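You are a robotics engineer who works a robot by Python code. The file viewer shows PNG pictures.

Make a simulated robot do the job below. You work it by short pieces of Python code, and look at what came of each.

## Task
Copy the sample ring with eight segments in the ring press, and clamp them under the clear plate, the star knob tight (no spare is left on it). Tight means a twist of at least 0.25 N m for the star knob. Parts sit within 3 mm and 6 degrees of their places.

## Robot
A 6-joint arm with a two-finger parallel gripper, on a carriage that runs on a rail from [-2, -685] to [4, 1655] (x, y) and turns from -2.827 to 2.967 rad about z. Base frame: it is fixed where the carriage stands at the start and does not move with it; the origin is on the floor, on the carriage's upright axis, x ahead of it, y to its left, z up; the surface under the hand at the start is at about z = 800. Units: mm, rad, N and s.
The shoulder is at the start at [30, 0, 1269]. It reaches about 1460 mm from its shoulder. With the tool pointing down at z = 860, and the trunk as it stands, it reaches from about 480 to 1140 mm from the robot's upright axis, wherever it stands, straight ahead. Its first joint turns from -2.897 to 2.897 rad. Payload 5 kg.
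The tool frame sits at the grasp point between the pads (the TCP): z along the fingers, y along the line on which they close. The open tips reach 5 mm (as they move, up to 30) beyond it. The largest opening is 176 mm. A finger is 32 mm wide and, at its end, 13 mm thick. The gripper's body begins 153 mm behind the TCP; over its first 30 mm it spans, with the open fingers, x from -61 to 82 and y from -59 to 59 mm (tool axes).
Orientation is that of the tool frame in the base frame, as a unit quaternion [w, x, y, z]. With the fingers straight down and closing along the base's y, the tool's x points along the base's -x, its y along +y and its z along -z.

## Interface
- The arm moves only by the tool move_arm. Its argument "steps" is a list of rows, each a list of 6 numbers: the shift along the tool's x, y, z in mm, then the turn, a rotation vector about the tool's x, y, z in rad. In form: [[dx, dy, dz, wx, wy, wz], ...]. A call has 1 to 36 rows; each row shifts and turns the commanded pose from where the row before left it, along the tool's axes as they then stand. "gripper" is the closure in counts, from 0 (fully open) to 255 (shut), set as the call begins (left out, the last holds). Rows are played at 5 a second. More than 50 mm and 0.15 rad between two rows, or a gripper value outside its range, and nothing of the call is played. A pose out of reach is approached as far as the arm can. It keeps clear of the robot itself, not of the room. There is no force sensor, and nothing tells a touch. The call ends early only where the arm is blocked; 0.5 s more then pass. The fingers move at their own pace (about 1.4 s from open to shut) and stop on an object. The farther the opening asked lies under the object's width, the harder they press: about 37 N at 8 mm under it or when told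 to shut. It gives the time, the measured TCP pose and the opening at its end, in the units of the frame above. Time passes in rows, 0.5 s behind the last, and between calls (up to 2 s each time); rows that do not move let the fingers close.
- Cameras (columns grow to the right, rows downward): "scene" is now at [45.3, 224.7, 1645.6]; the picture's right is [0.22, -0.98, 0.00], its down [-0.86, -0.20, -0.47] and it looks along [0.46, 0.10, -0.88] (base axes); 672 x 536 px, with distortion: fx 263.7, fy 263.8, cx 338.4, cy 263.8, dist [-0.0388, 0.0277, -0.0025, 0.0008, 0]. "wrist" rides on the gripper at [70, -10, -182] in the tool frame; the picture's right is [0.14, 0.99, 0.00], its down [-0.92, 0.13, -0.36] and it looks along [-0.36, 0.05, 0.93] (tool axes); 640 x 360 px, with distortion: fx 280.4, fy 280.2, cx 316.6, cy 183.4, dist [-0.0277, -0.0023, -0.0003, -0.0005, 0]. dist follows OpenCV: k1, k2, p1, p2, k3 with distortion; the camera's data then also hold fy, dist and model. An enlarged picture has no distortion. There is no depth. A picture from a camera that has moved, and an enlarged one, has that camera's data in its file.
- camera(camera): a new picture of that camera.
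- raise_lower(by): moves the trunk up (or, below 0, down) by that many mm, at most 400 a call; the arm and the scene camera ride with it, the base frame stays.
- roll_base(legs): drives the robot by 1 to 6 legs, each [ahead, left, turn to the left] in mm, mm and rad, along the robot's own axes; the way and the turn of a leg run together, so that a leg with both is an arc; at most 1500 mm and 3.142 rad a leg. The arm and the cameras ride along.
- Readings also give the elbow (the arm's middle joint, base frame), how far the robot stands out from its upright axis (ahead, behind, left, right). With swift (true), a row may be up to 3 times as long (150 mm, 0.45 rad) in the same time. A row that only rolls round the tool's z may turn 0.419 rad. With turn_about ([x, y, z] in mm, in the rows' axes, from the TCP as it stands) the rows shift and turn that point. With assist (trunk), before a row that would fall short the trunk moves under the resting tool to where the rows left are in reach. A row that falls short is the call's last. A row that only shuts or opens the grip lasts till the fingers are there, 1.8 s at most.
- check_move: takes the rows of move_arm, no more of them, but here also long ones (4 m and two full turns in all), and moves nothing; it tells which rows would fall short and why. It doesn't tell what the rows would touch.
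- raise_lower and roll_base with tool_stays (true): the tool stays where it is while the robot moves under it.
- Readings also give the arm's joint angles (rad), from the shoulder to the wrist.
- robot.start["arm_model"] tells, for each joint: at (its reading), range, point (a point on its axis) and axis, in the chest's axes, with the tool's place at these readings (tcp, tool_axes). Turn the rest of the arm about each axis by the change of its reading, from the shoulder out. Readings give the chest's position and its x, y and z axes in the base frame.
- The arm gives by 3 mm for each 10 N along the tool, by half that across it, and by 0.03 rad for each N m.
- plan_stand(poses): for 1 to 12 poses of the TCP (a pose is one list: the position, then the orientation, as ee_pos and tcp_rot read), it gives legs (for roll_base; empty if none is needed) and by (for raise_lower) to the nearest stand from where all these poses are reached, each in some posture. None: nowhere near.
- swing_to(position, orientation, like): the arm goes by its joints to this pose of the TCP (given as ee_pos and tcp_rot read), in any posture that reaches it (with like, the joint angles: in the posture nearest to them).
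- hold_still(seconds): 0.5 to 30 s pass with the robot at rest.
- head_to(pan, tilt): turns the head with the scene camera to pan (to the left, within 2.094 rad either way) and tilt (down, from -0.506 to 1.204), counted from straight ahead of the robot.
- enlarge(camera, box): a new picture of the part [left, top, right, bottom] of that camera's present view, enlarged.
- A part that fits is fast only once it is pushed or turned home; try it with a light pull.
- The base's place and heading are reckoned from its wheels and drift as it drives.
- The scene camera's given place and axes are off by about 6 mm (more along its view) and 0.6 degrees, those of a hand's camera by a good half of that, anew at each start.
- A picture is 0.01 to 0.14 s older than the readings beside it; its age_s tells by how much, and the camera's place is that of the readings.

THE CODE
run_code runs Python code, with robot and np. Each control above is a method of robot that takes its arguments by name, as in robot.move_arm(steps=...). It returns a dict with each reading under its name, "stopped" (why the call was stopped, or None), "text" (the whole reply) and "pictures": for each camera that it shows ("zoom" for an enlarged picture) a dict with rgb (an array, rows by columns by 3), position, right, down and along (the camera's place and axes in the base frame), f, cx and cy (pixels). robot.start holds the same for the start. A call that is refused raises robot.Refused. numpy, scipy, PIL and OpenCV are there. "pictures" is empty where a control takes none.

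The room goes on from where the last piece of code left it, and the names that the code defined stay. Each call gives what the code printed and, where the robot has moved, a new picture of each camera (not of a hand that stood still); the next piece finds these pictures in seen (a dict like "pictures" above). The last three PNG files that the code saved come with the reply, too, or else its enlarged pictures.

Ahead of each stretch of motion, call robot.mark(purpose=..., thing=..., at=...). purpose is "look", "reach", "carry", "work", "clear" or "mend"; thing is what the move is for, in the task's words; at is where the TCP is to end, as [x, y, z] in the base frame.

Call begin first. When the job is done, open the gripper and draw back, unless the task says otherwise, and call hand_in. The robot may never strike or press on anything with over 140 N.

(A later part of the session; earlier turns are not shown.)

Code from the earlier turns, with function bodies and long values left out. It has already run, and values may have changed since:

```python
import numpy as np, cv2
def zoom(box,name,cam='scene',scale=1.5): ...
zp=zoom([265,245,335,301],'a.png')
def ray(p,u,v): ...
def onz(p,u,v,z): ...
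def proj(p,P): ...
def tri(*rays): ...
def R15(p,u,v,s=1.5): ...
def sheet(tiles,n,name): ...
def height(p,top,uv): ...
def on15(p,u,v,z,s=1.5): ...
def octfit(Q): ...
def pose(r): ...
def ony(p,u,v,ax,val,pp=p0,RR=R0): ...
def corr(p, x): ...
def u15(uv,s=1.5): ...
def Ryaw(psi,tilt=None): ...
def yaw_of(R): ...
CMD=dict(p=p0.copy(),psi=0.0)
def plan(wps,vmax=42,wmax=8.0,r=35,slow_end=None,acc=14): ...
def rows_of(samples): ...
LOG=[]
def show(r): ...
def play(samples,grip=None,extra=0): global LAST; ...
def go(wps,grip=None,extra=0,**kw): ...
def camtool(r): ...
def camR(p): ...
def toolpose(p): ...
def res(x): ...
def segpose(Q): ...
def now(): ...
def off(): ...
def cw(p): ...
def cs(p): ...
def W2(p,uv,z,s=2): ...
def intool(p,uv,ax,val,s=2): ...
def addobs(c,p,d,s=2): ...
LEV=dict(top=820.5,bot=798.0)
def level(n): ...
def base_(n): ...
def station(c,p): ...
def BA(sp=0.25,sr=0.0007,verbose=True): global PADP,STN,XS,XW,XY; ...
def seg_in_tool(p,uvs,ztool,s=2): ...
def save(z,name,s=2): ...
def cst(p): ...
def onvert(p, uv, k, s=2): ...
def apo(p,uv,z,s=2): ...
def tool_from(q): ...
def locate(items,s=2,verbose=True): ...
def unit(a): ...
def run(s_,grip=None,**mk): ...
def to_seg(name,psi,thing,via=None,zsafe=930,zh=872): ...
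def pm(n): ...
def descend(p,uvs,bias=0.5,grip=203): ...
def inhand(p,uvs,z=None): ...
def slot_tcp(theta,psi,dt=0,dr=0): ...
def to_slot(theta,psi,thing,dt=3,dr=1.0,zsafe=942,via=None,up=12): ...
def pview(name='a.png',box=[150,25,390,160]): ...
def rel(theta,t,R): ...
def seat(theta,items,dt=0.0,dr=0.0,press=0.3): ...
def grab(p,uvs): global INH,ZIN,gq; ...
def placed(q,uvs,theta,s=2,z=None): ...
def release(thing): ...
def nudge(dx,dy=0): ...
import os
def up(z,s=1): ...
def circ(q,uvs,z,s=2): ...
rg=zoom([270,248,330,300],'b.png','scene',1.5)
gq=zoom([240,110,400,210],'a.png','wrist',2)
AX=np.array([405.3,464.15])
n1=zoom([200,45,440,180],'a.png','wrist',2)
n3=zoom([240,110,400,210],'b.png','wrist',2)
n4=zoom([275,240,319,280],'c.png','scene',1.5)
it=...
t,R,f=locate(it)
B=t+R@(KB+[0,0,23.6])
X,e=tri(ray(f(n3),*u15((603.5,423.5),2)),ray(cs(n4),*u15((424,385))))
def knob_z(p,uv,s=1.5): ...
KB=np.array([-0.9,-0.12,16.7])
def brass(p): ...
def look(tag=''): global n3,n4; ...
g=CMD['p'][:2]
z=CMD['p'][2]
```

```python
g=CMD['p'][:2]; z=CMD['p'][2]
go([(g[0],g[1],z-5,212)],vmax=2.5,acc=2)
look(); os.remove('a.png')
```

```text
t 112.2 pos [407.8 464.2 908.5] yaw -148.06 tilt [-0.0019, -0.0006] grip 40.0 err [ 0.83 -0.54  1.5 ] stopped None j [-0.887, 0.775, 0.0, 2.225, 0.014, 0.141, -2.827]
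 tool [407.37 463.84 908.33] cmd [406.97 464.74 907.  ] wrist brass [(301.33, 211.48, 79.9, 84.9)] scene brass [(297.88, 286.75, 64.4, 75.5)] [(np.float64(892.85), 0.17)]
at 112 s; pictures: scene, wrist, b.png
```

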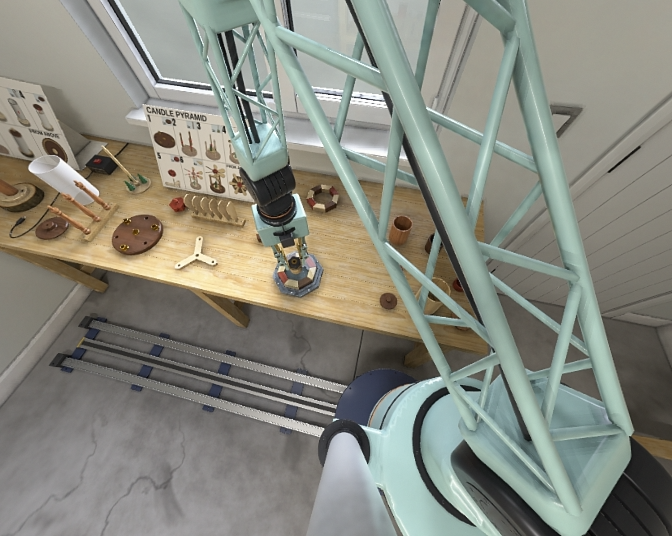

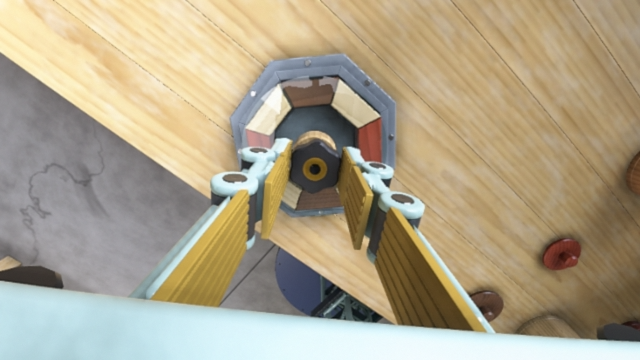

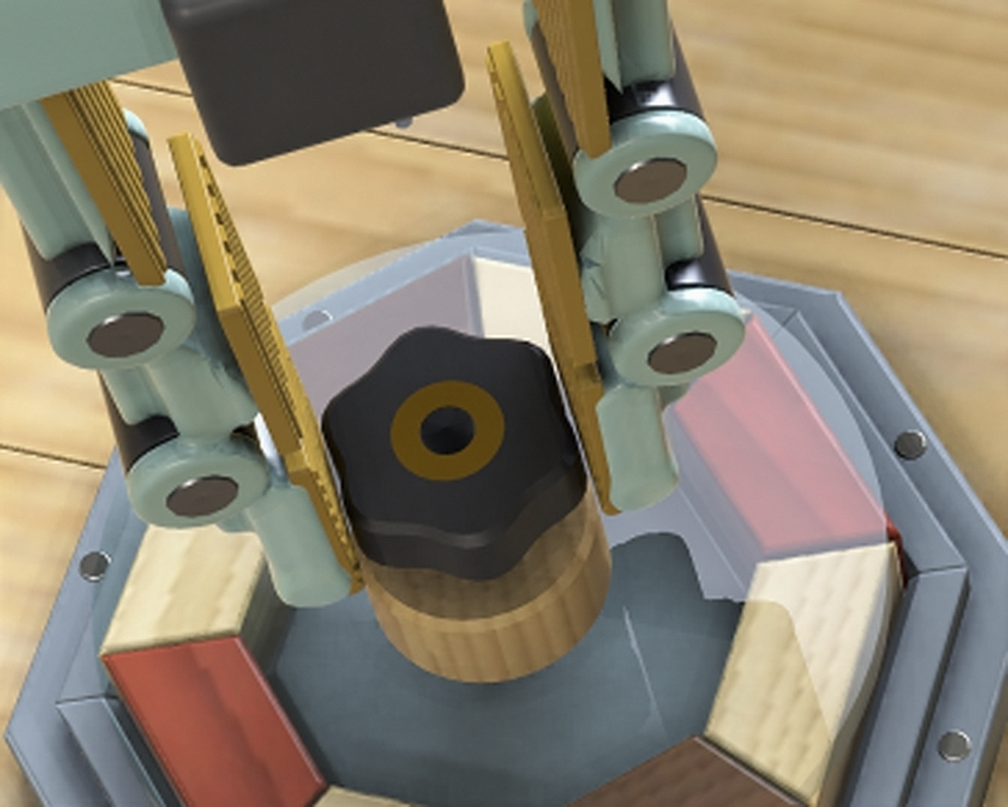

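```python
AXC=np.array([405.7,464.55])
def stroke(psi1,dz,kb,grip=None,wmax=22.0,lead=0):
    psi0=CMD['psi']; L=abs(psi1-psi0); acc=9.0
    ss=np.linspace(0,L,600); v=np.minimum(wmax,np.minimum(np.sqrt(2*acc*(ss+0.3)),np.sqrt(2*acc*(L-ss+0.3))))
    t=np.r_[0,np.cumsum(np.diff(ss)/((v[1:]+v[:-1])/2))]; n=int(np.ceil(t[-1])); u=np.interp(np.linspace(0,t[-1],n+1)[1:],t,ss)/L
    a0=CMD['p'][:2]+(Ryaw(psi0)@np.r_[kb,0])[:2]; S_=[np.r_[CMD['p'],psi0]]*lead
    for f_ in u:
        ps=psi0+(psi1-psi0)*f_; a=a0+(AXC-a0)*min(1,f_*3)
        S_.append(np.r_[a-(Ryaw(ps)@np.r_[kb,0])[:2],CMD['p'][2]+dz*f_,ps])
    return np.array(S_)
s_=stroke(-112,-1.3,KB[:2]); print(len(s_))
try:
    run(s_,purpose='work',thing='star knob',at=[float(AX[0]),float(AX[1]),906])
    look()
except robot.Refused as e: print('refused',e)
```

```text
17
t 116.7 pos [407.3 463.7 908.9] yaw -112.02 tilt [-0.0022, -0.0039] grip 40.0 err [ 1.15 -1.64  3.2 ] stopped None j [-0.888, 0.777, 0.0, 2.222, 0.009, 0.147, 2.834]
 tool [406.5  463.8  907.16] cmd [406.15 465.34 905.7 ] wrist brass [(301.43, 212.54, 81.3, 85.6)] scene brass [(299.38, 288.39, 65.5, 76.1)] [(np.float64(891.92), -0.08)]
at 117 s; pictures: scene, wrist, a.png, b.png
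```

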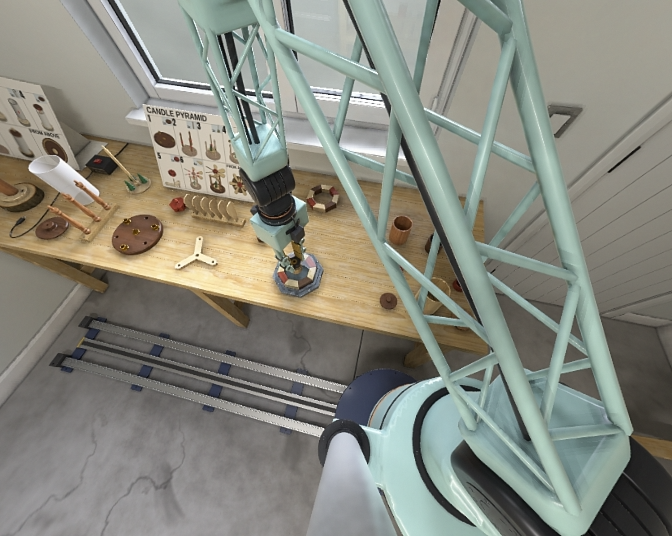

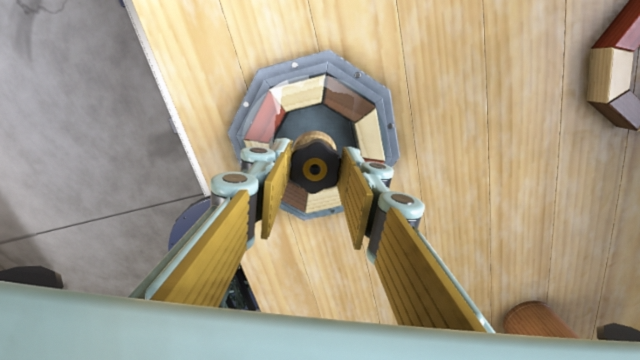

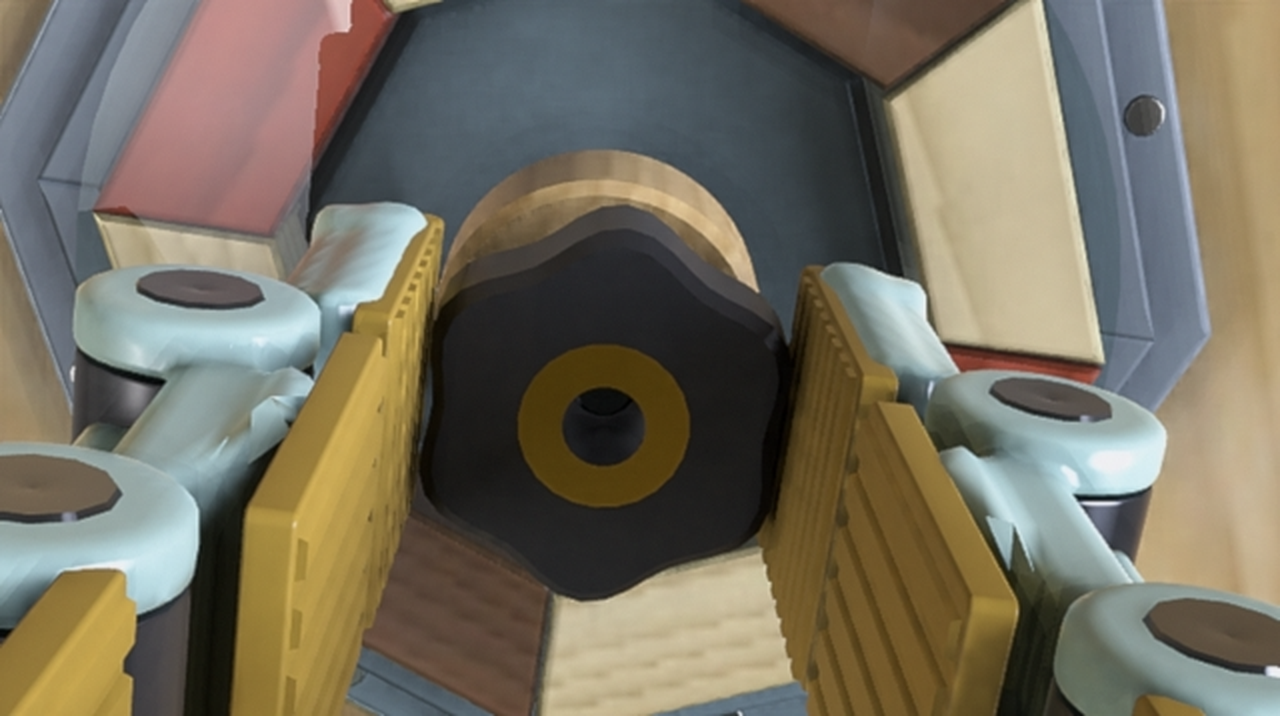

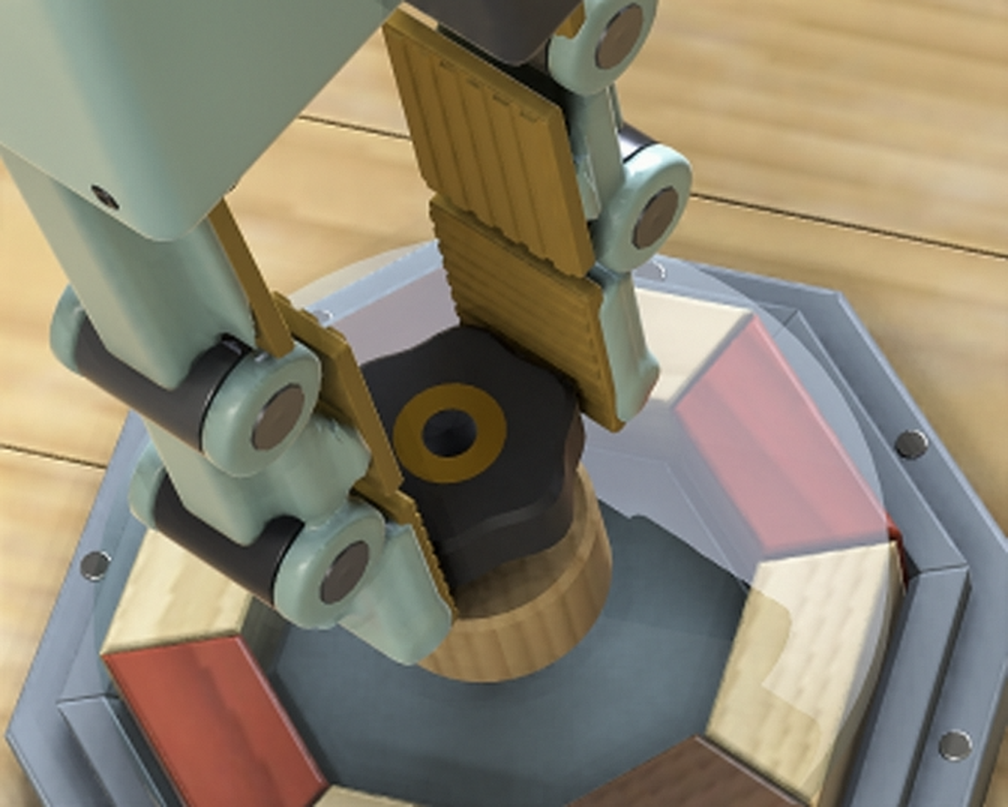

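```python
def back(psi=188):
    robot.mark(purpose='work',thing='star knob',at=[float(AX[0]),float(AX[1]),float(CMD['p'][2])])
    return play(stroke(psi,0,np.zeros(2),lead=1),grip=184)
def turn(psi=-112,grip=205,pitch=1.25,wmax=22.0):
    return play(stroke(psi,-pitch*abs(psi-CMD['psi'])/360,np.zeros(2),lead=1,wmax=wmax),grip=grip)
back(); look('open'); save(n3,'c.png')
turn(); look('turned')
```

```text
t 121.2 pos [406.7 462.9 905.4] yaw -171.74 tilt [-0.0016, -0.0061] grip 48.8 err [ 1.   -1.65 -0.3 ] stopped None j [-0.89, 0.78, 0.0, 2.224, -0.01, 0.14, -2.386]
open tool [406.57 463.1  905.33] cmd [405.7  464.55 905.7 ] wrist brass [(300.31, 213.28, 81.2, 85.7)] scene brass [(299.01, 288.88, 64.1, 75.1)] [(np.float64(891.77), -0.0)]
t 125.9 pos [406.  463.2 904.1] yaw -111.86 tilt [-0.0039, -0.005] grip 40.0 err [ 0.3  -1.35 -0.56] stopped None j [-0.888, 0.784, 0.0, 2.224, 0.002, 0.14, 2.84]
turned tool [406.32 464.65 903.8 ] cmd [405.7  464.55 904.66] wrist brass [(301.73, 213.55, 81.9, 86.9)] scene brass [] []
at 126 s; pictures: scene, wrist, c.png, a.png, b.png
```

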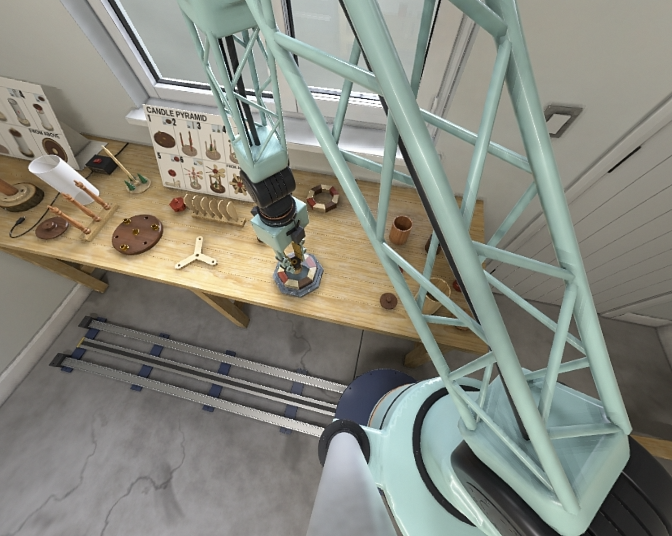

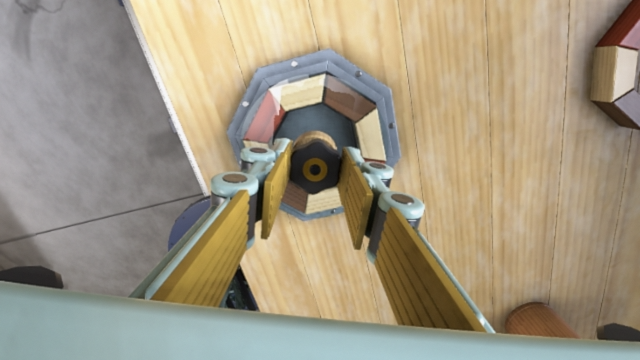

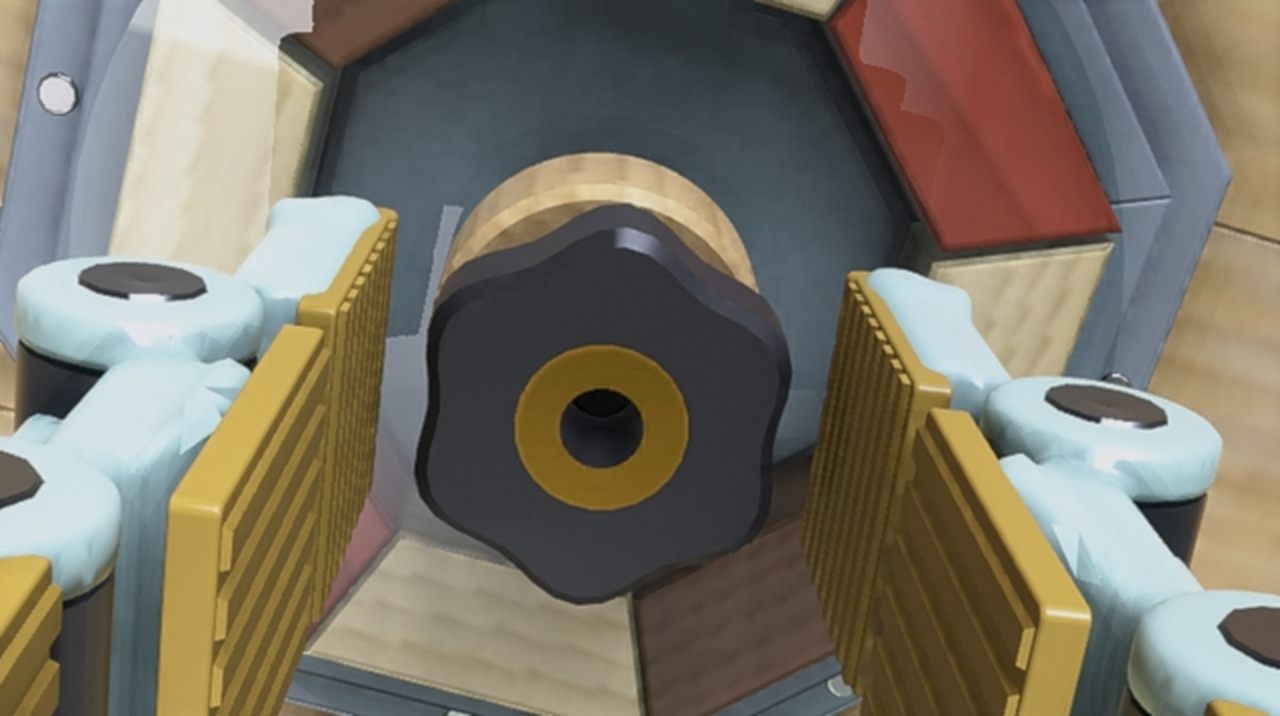

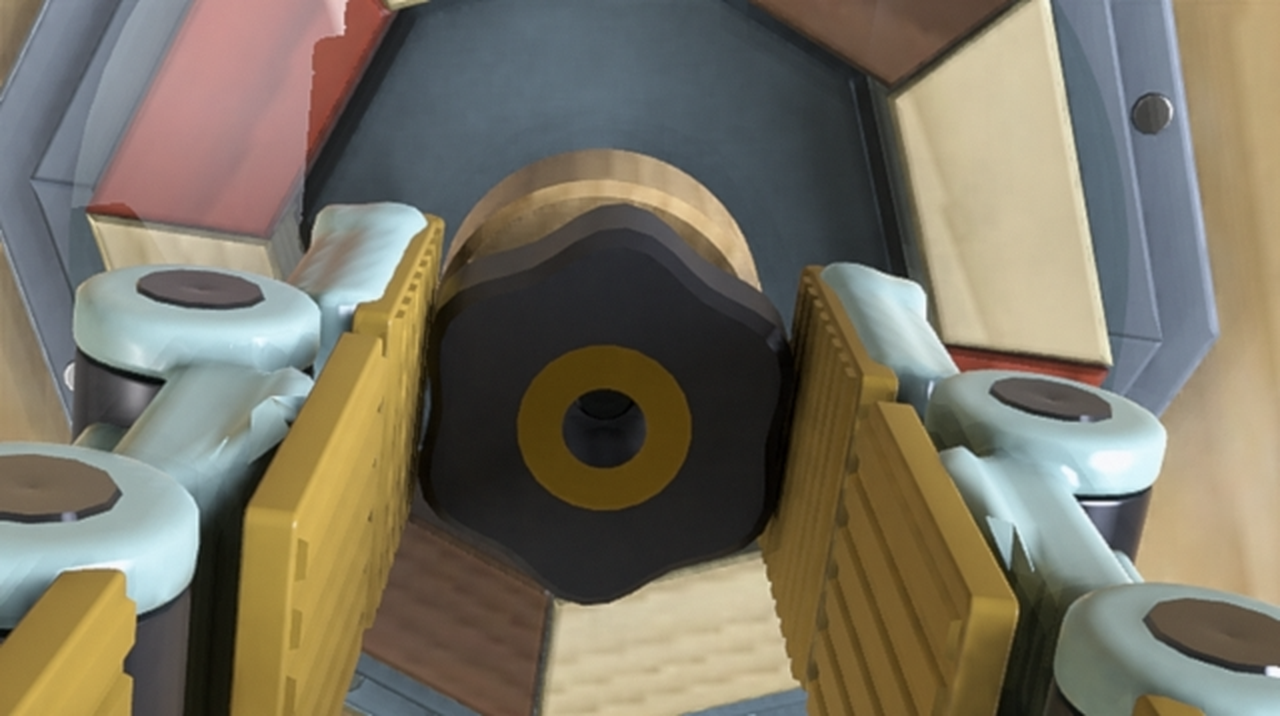

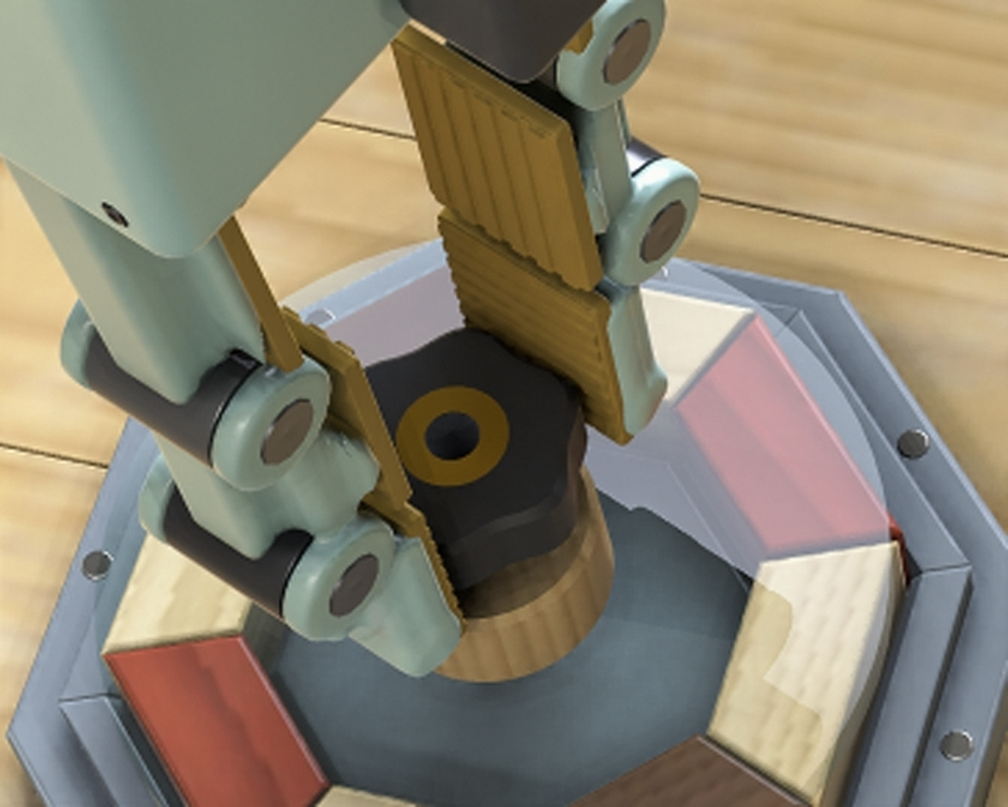

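```python
def lobe(p):
    im=p['rgb'].astype(float); b=brass(p)[0]; out=[]
    for a in np.arange(-42,42.1,1.0):
        d=np.array([np.sin(np.radians(a)),-np.cos(np.radians(a))]); rs=np.arange(60,135,0.5)
        P_=np.array(b[:2])+rs[:,None]*d; v=cv2.remap((im[...,0]-im[...,2]).astype(np.float32),P_[:,0].astype(np.float32)[None],P_[:,1].astype(np.float32)[None],cv2.INTER_LINEAR)[0]
        i=np.argmax(v>18); out.append((a,rs[i]))
    return np.array(out)
REF=lobe(n3); print(REF[::6,1])
def slip(p):
    L=lobe(p); r=L[:,1]-np.polyval(np.polyfit(L[:,0],L[:,1],0),L[:,0]); return round(float(L[np.argmax(np.convolve(L[:,1],np.ones(7)/7,'same')),0]),1),round(float(np.abs(L[:,1]-REF[:,1]).mean()),2)
print(slip(n3))
for i in range(4):
    back(); look('open')
    turn(); look('turned'); sl=slip(n3); print('  lobe',sl)
    if sl[1]>2.0: break
```

```text
[100.  105.  102.  100.   99.5 102.  106.5 111.  112.  110.5 106.  101.   98.5  99.  100.5]
(5.0, 0.0)
t 130.5 pos [406.2 463.  903.8] yaw -171.62 tilt [-0.0017, -0.0041] grip 48.8 err [ 0.5  -1.55 -0.86] stopped None j [-0.888, 0.784, 0.0, 2.224, -0.007, 0.138, -2.391]
open tool [406.21 463.34 904.16] cmd [405.7  464.55 904.66] wrist brass [(300.18, 215.18, 81.2, 85.9)] scene brass [(299.71, 290.88, 64.1, 75.0)] [(np.float64(890.71), 0.02)]
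t 135.3 pos [406.  464.6 902.4] yaw -112.02 tilt [-0.0011, -0.0056] grip 39.5 err [ 0.3   0.05 -1.22] stopped None j [-0.89, 0.785, 0.0, 2.222, -0.026, 0.14, 2.873]
turned tool [406.58 464.16 902.04] cmd [405.7  464.55 903.62] wrist brass [(301.77, 214.65, 82.2, 86.9)] scene brass [] []
  lobe (4.0, 0.78)
t 140.0 pos [406.  464.4 902.2] yaw -171.51 tilt [0.0021, -0.0018] grip 48.9 err [ 0.3  -0.15 -1.42] stopped None j [-0.89, 0.785, 0.0, 2.225, -0.024, 0.131, -2.374]
open tool [405.3  462.98 903.2 ] cmd [405.7  464.55 903.62] wrist brass [(301.23, 214.55, 81.4, 86.1)] scene brass [(300.36, 293.11, 64.1, 74.9)] [(np.float64(889.66), 0.01)]
t 144.7 pos [405.5 463.7 901. ] yaw -112.18 tilt [0.0017, 0.0011] grip 39.5 err [-0.2  -0.85 -1.58] stopped None j [-0.888, 0.787, 0.0, 2.227, 0.002, 0.127, 2.845]
turned tool [406.23 464.48 901.86] cmd [405.7  464.55 902.58] wrist brass [(301.95, 214.62, 82.5, 87.2)] scene brass [] []
  lobe (1.0, 2.04)
at 145 s; pictures: scene, wrist, a.png, b.png
```

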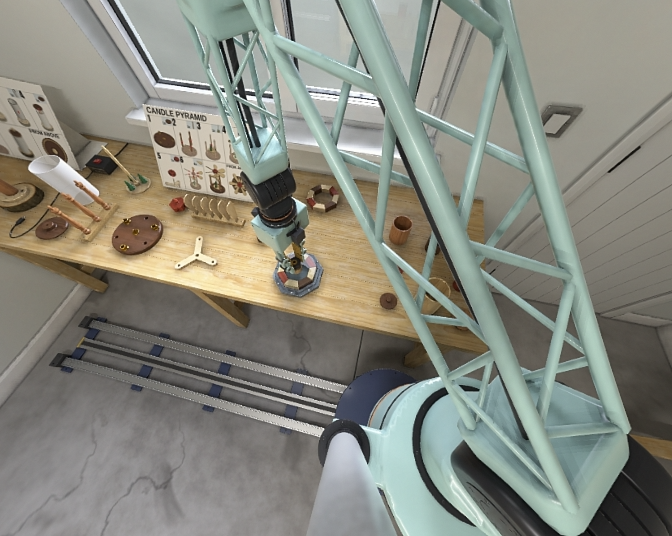

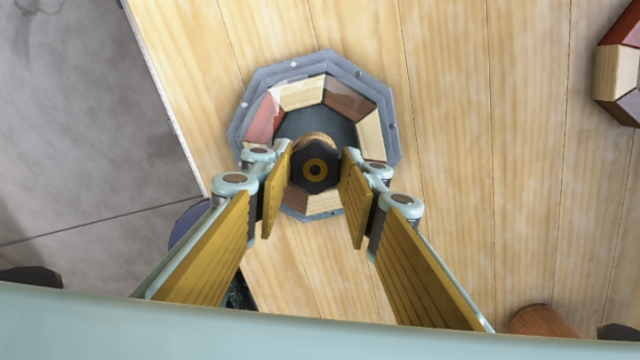

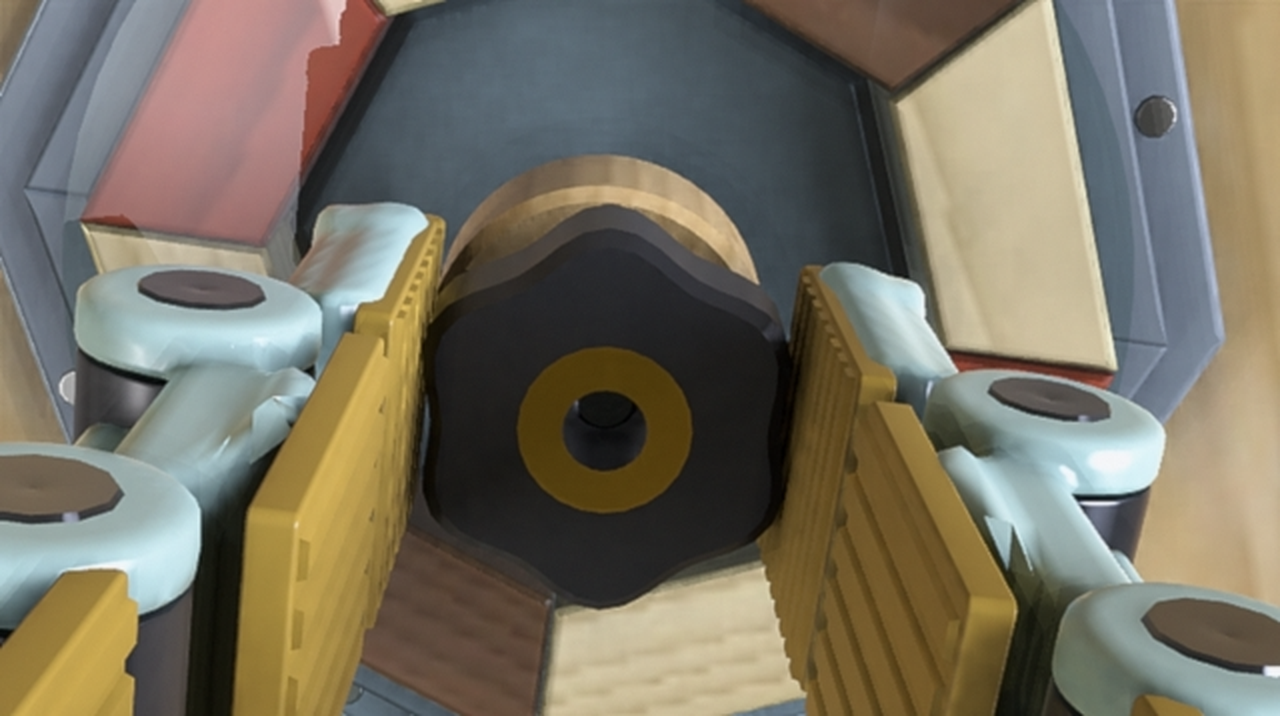

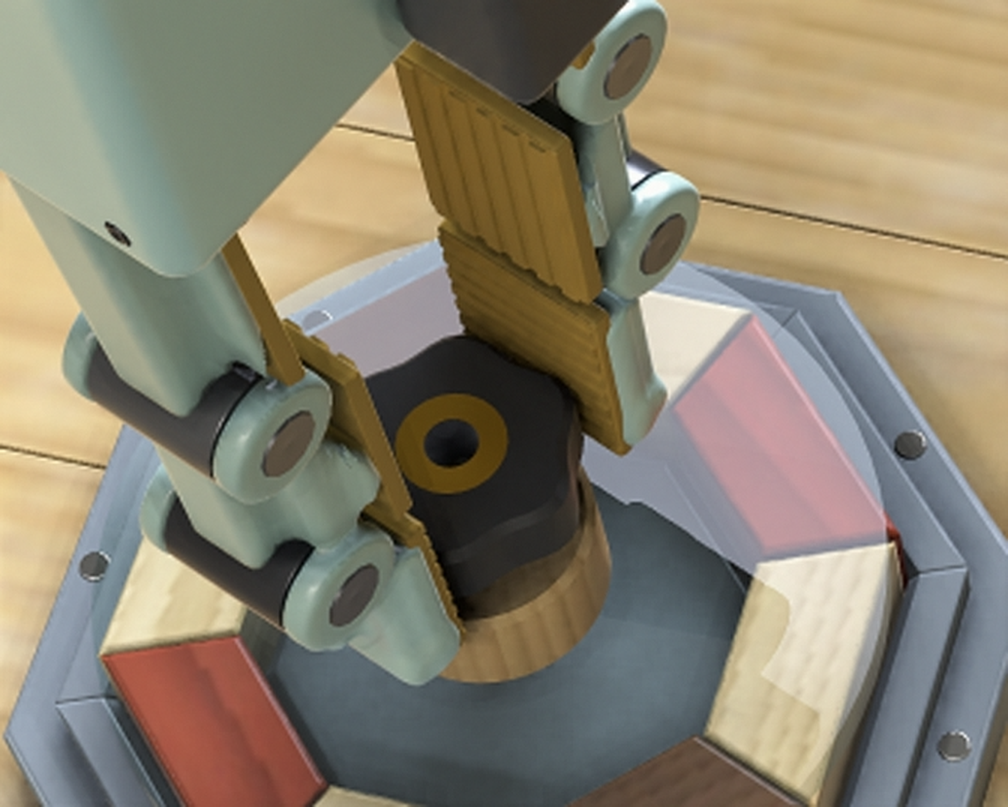

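```python
for i in range(3):
    prev=slip(n3)[0]; REF=lobe(n3)
    back(); look('open')
    turn(); look('turned'); sl=slip(n3); print('  lobe',sl)
    if sl[1]>2.8 or LAST['stopped']: break
```

```text
t 149.4 pos [406.7 464.  900.5] yaw -171.62 tilt [-0.004, -0.0003] grip 48.3 err [ 1.   -0.55 -2.08] stopped None j [-0.887, 0.789, 0.0, 2.225, 0.017, 0.129, -2.419]
open tool [405.83 464.18 901.12] cmd [405.7  464.55 902.58] wrist brass [(297.91, 216.22, 81.8, 86.3)] scene brass [(301.19, 295.3, 64.1, 74.9)] [(np.float64(888.6), 0.04)]
t 154.1 pos [405.9 463.6 900. ] yaw -111.51 tilt [0.0, 0.0] grip 38.9 err [ 0.2  -0.95 -1.53] stopped None j [-0.888, 0.791, 0.0, 2.225, 0.009, 0.126, 2.827]
turned tool [406.19 463.18 899.22] cmd [405.7  464.55 901.53] wrist brass [(301.93, 215.09, 82.7, 87.3)] scene brass [] []
  lobe (-8.0, 5.14)
at 154 s; pictures: scene, wrist, a.png, b.png
```

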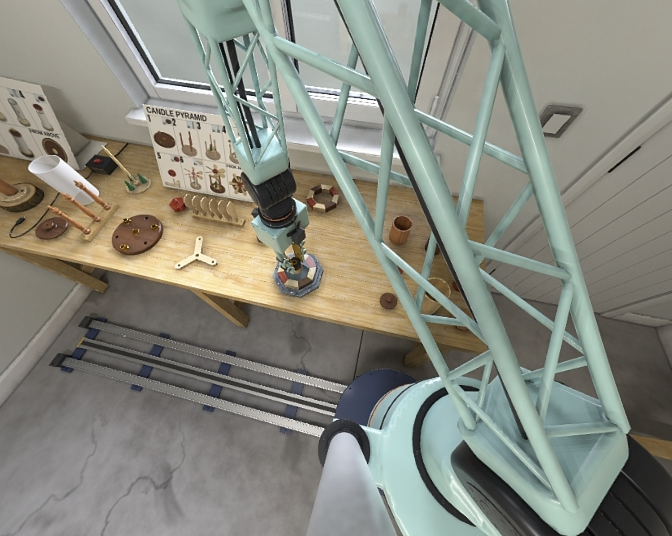

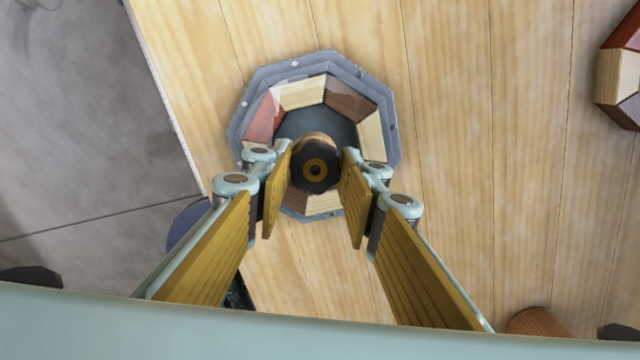

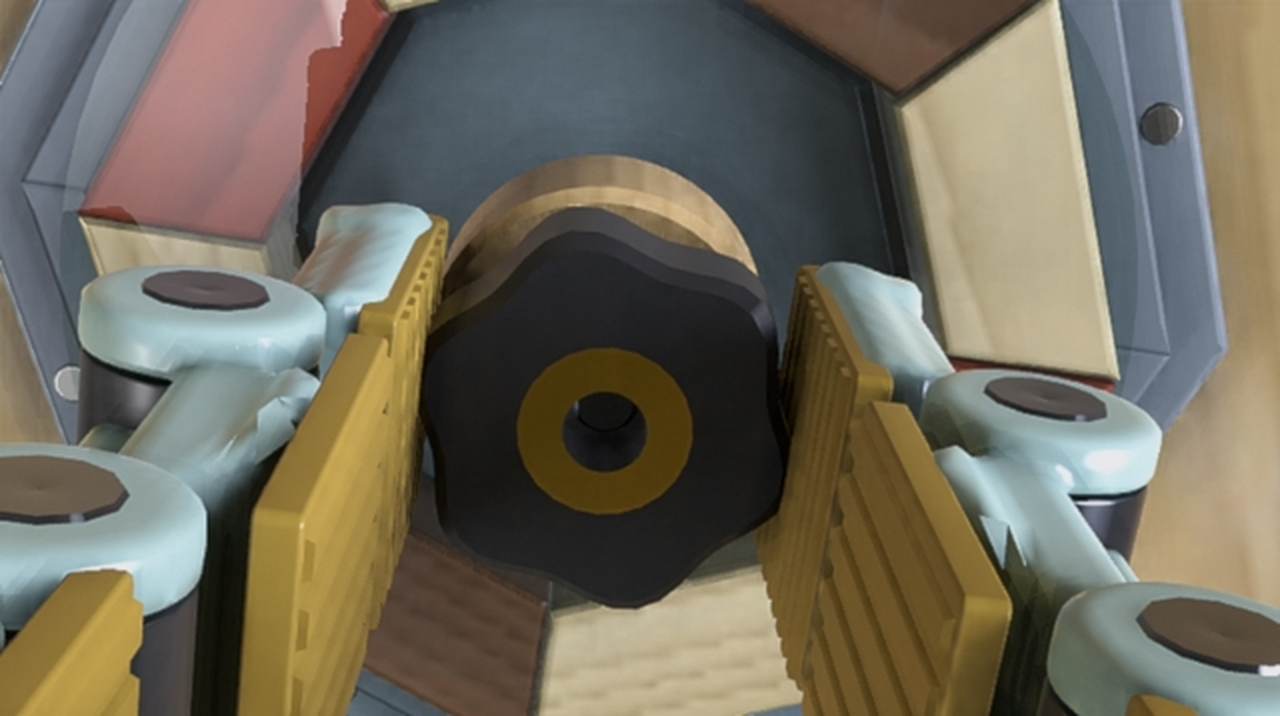

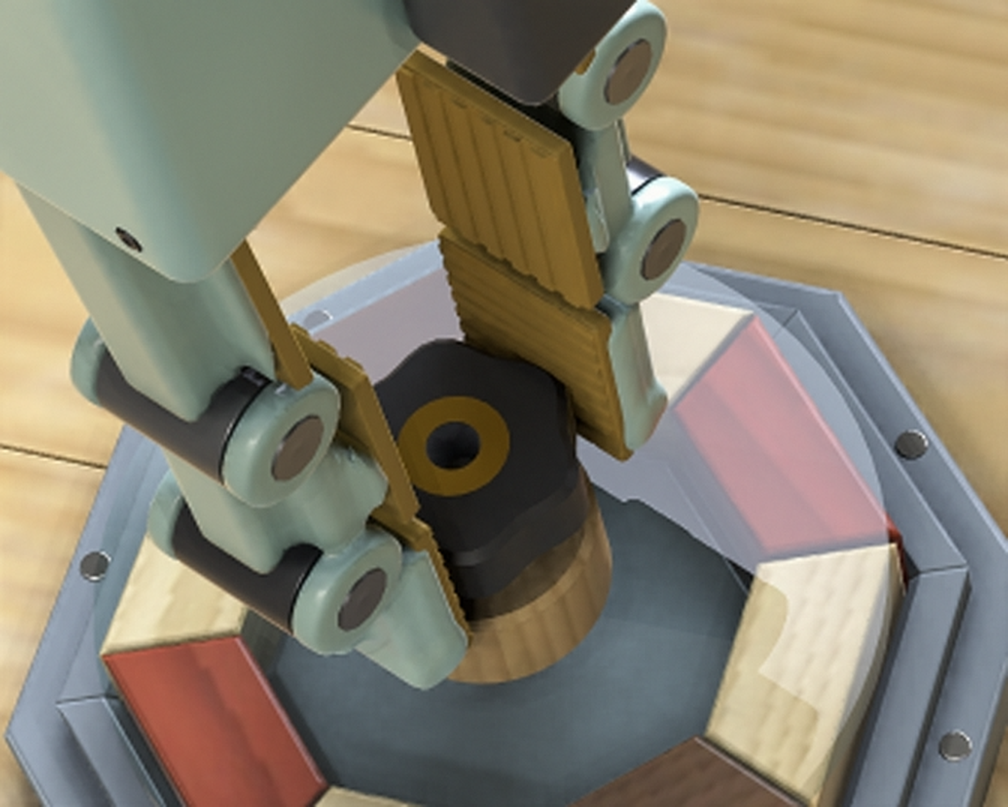

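```python
print('knob top',knob_z(n4,(454,446)))
q=cs(rg)
for z in (860,861.2,863): print(z,circ(q,[(348,283),(526,268),(440,195),(432,351),(380,218),(500,322)],z,1.5))
for l in LOG[-10:]: print(l[2]['joint angles'],l[2]['grip_width'],l[1])
zz=zoom([288,258,306,274],'a.png','scene',1.5); zz2=zoom([285,135,345,205],'b.png','wrist',2)
```

```text
knob top (np.float64(887.53), -0.19)
860 (array([406.93, 465.31]), np.float64(18.8), np.float64(0.13))
861.2 (array([406.38, 464.94]), np.float64(18.77), np.float64(0.13))
863 (array([405.54, 464.39]), np.float64(18.73), np.float64(0.13))
[-0.887, 0.775, 0.0, 2.225, 0.014, 0.141, -2.827] 40.0 212.0
[-0.888, 0.777, 0.0, 2.222, 0.009, 0.147, 2.834] 40.0 -112.0
[-0.89, 0.78, 0.0, 2.224, -0.01, 0.14, -2.386] 48.8 188.0
[-0.888, 0.784, 0.0, 2.224, 0.002, 0.14, 2.84] 40.0 -112.0
[-0.888, 0.784, 0.0, 2.224, -0.007, 0.138, -2.391] 48.8 188.0
[-0.89, 0.785, 0.0, 2.222, -0.026, 0.14, 2.873] 39.5 -112.0
[-0.89, 0.785, 0.0, 2.225, -0.024, 0.131, -2.374] 48.9 188.0
[-0.888, 0.787, 0.0, 2.227, 0.002, 0.127, 2.845] 39.5 -112.0
[-0.887, 0.789, 0.0, 2.225, 0.017, 0.129, -2.419] 48.3 188.0
[-0.888, 0.791, 0.0, 2.225, 0.009, 0.126, 2.827] 38.9 -112.0
at 154 s; pictures: a.png, b.png
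```

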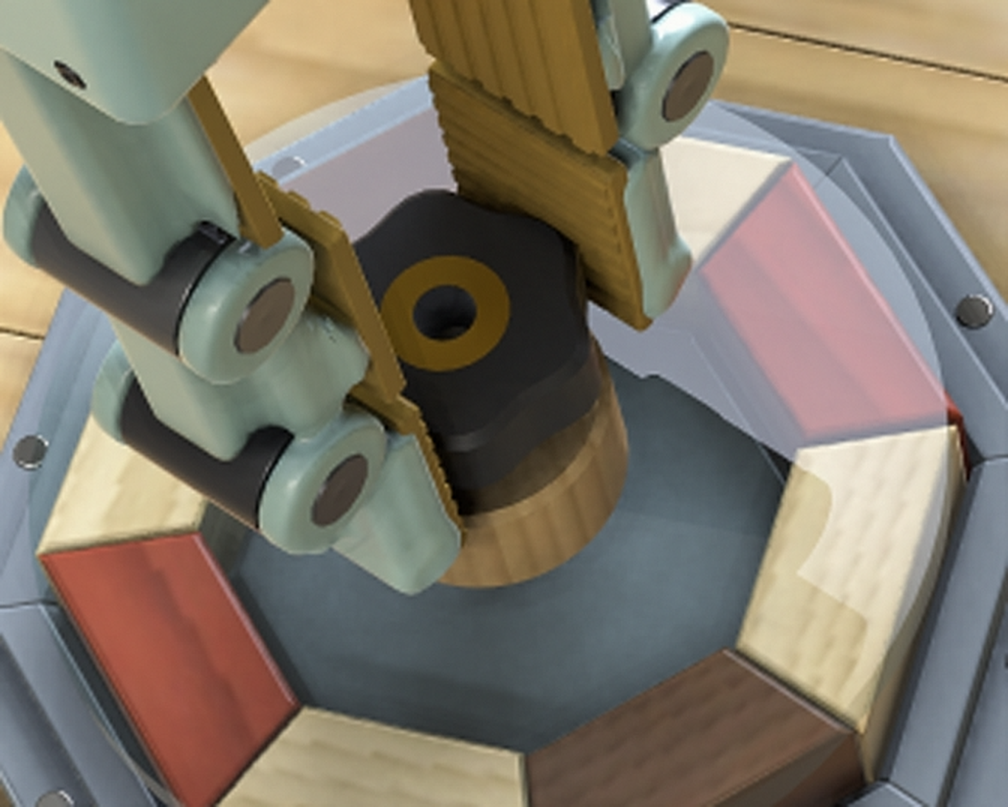

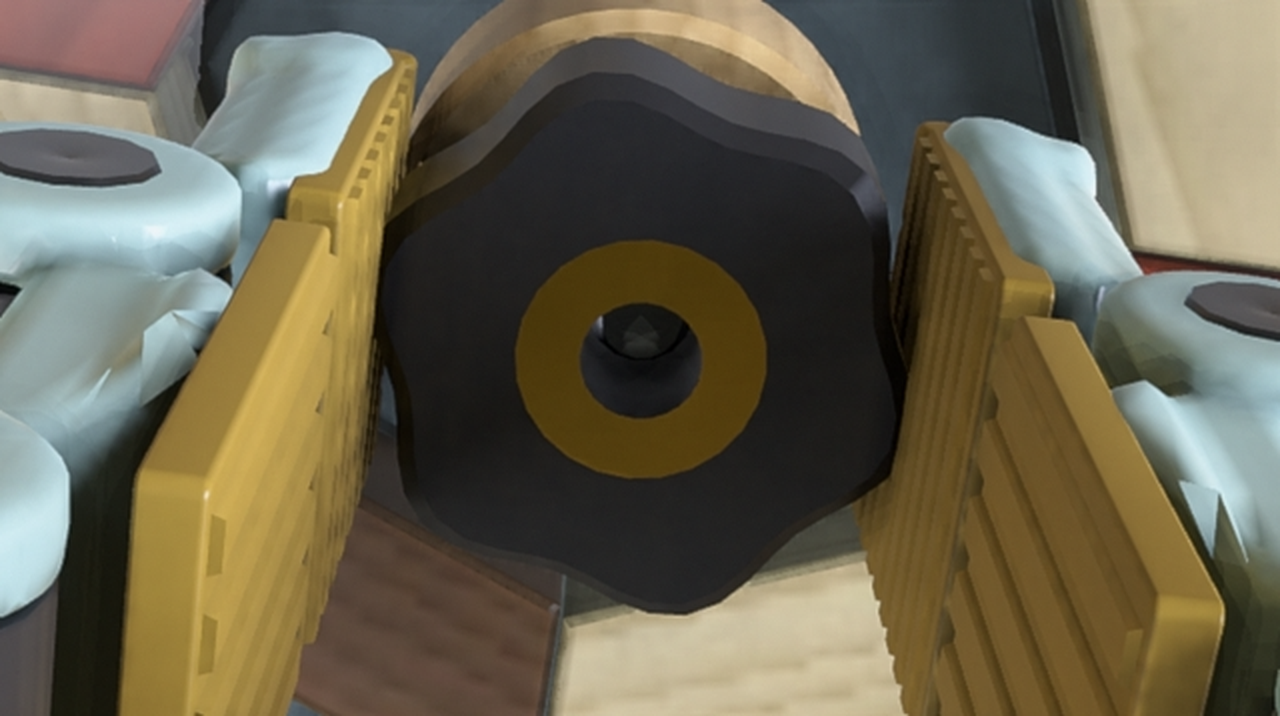

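```python
def jyaw(r):
    j=r['joint angles']; return np.degrees(-j[0]-j[6]-j[4]*np.cos(j[5]))
def lag(): return round((jyaw(LAST)-CMD['psi']+180)%360-180,2)
REF=lobe(n3)
back(); look('open'); print('lobe',slip(n3),'lag',lag())
play(stroke(113,-0.26,np.zeros(2),lead=2),grip=205); look('turned'); print('lobe',slip(n3),'lag',lag())
```

```text
t 158.8 pos [405.5 463.2 900.3] yaw -171.85 tilt [0.002, 0.0001] grip 48.7 err [-0.2  -1.35 -1.23] stopped None j [-0.888, 0.789, 0.0, 2.229, -0.003, 0.122, -2.395]
open tool [406.4  463.14 898.89] cmd [405.7  464.55 901.53] wrist brass [(299.3, 213.2, 82.1, 86.3)] scene brass [(301.86, 296.7, 64.0, 74.9)] [(np.float64(887.76), -0.01)]
lobe (-8.0, 1.52) lag 0.27
t 161.1 pos [406.1 463.  898.3] yaw 113.41 tilt [-0.0011, -0.0017] grip 39.9 err [ 0.4  -1.55 -2.97] stopped None j [-0.888, 0.792, 0.0, 2.224, 0.002, 0.127, -1.091]
turned tool [405.16 464.88 897.84] cmd [405.7  464.55 901.27] wrist brass [(301.74, 219.13, 84.4, 89.3)] scene brass [] []
lobe (-15.0, 5.26) lag 0.27
at 161 s; pictures: scene, wrist, a.png, b.png
```

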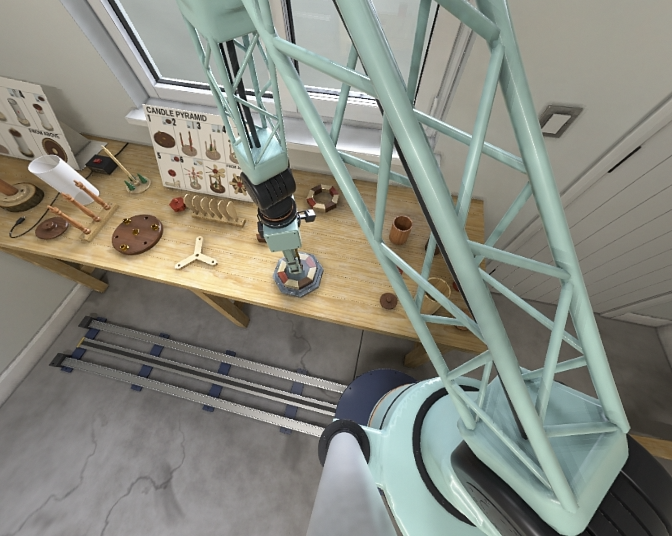

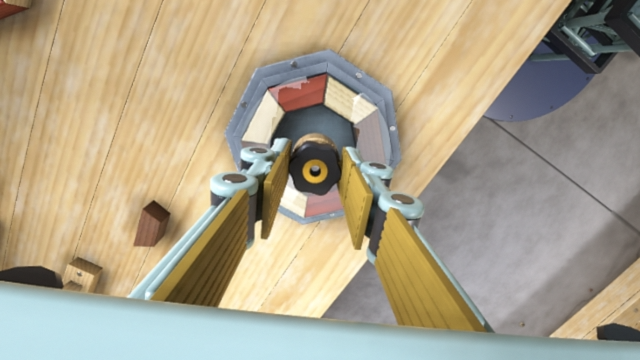

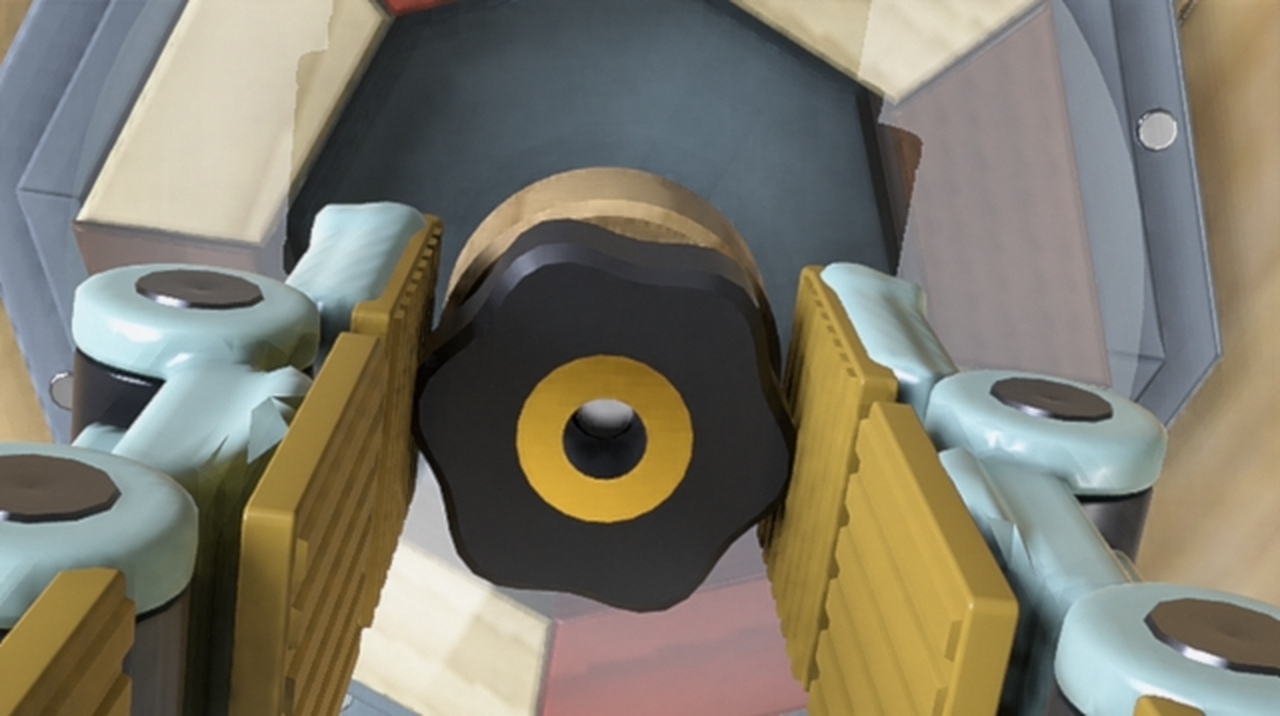

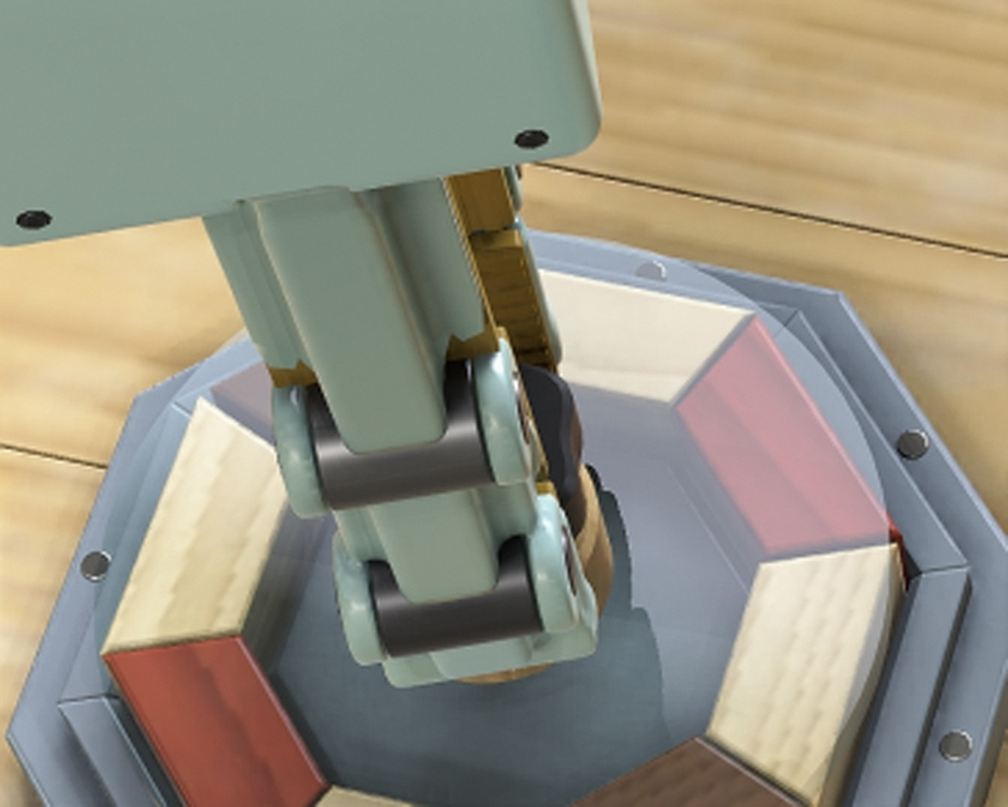

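```python
from scipy.ndimage import gaussian_filter, map_coordinates
def knob_angle(p,zt=None):
    b=brass(p)[0]; t,R=toolpose(p); zt=12.3 if zt is None else zt
    c=intool(p,(b[0],b[1]),2,zt,1); im=p['rgb'].astype(float).mean(2); G=gaussian_filter(np.log(im+12),0.8)
    best=[]
    for ph in np.arange(0,60,0.5):
        sc=0
        for th,dz in ((np.arange(125,236,2.0),1.3),(np.arange(-40,41,2.0),12.6)):
            m=-1e9
            for dr in np.arange(-0.6,0.61,0.15):
                r=19.4+dr+1.35*np.cos(np.radians(6*(th-ph))); v=[]
                for e in (-0.3,0.3):
                    Pt=np.c_[c[0]+(r+e)*np.cos(np.radians(th)),c[1]+(r+e)*np.sin(np.radians(th)),np.full(len(th),zt+dz)]
                    uv=proj(cw(p),t+Pt@R.T); v.append(map_coordinates(G,[uv[:,1],uv[:,0]],order=1))
                m=max(m,np.sum(np.clip(v[1]-v[0],0,0.5)))
            sc+=m
        best.append((sc,ph))
    ph=max(best)[1]; d=R@np.r_[unit(ph),0]; return ph,round(np.degrees(np.arctan2(d[1],d[0]))%60,1),c[:2].round(2)
print(knob_angle(n3)); print('on bench',knob_angle(gq,16.7))
```

```text
(np.float64(34.5), np.float64(18.9), array([-1.11, -0.06]))
on bench (np.float64(59.5), np.float64(45.6), array([-0.84, -0.23]))
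at 161 s; pictures: none, as the robot has not moved
```

```python
play(stroke(88,-0.05,np.zeros(2),lead=3,wmax=6),grip=222); look('turned'); print(knob_angle(n3),'lag',lag(),'cam lag',yaw_of(toolpose(n3)[1])-CMD['psi']); os.remove('b.png')
```

```text
t 163.3 pos [406.  463.  898.2] yaw 88.87 tilt [-0.0014, 0.0014] grip 39.9 err [ 0.3  -1.55 -3.02] stopped None j [-0.888, 0.792, 0.0, 2.225, 0.007, 0.126, -0.668]
turned tool [406.86 463.23 898.22] cmd [405.7  464.55 901.22] wrist brass [(301.78, 219.0, 84.6, 89.2)] scene brass [] []
(np.float64(34.0), np.float64(54.8), array([-1.09, -0.06])) lag 0.75 cam lag 0.8457770254280206
at 163 s; pictures: scene, wrist, a.png
```

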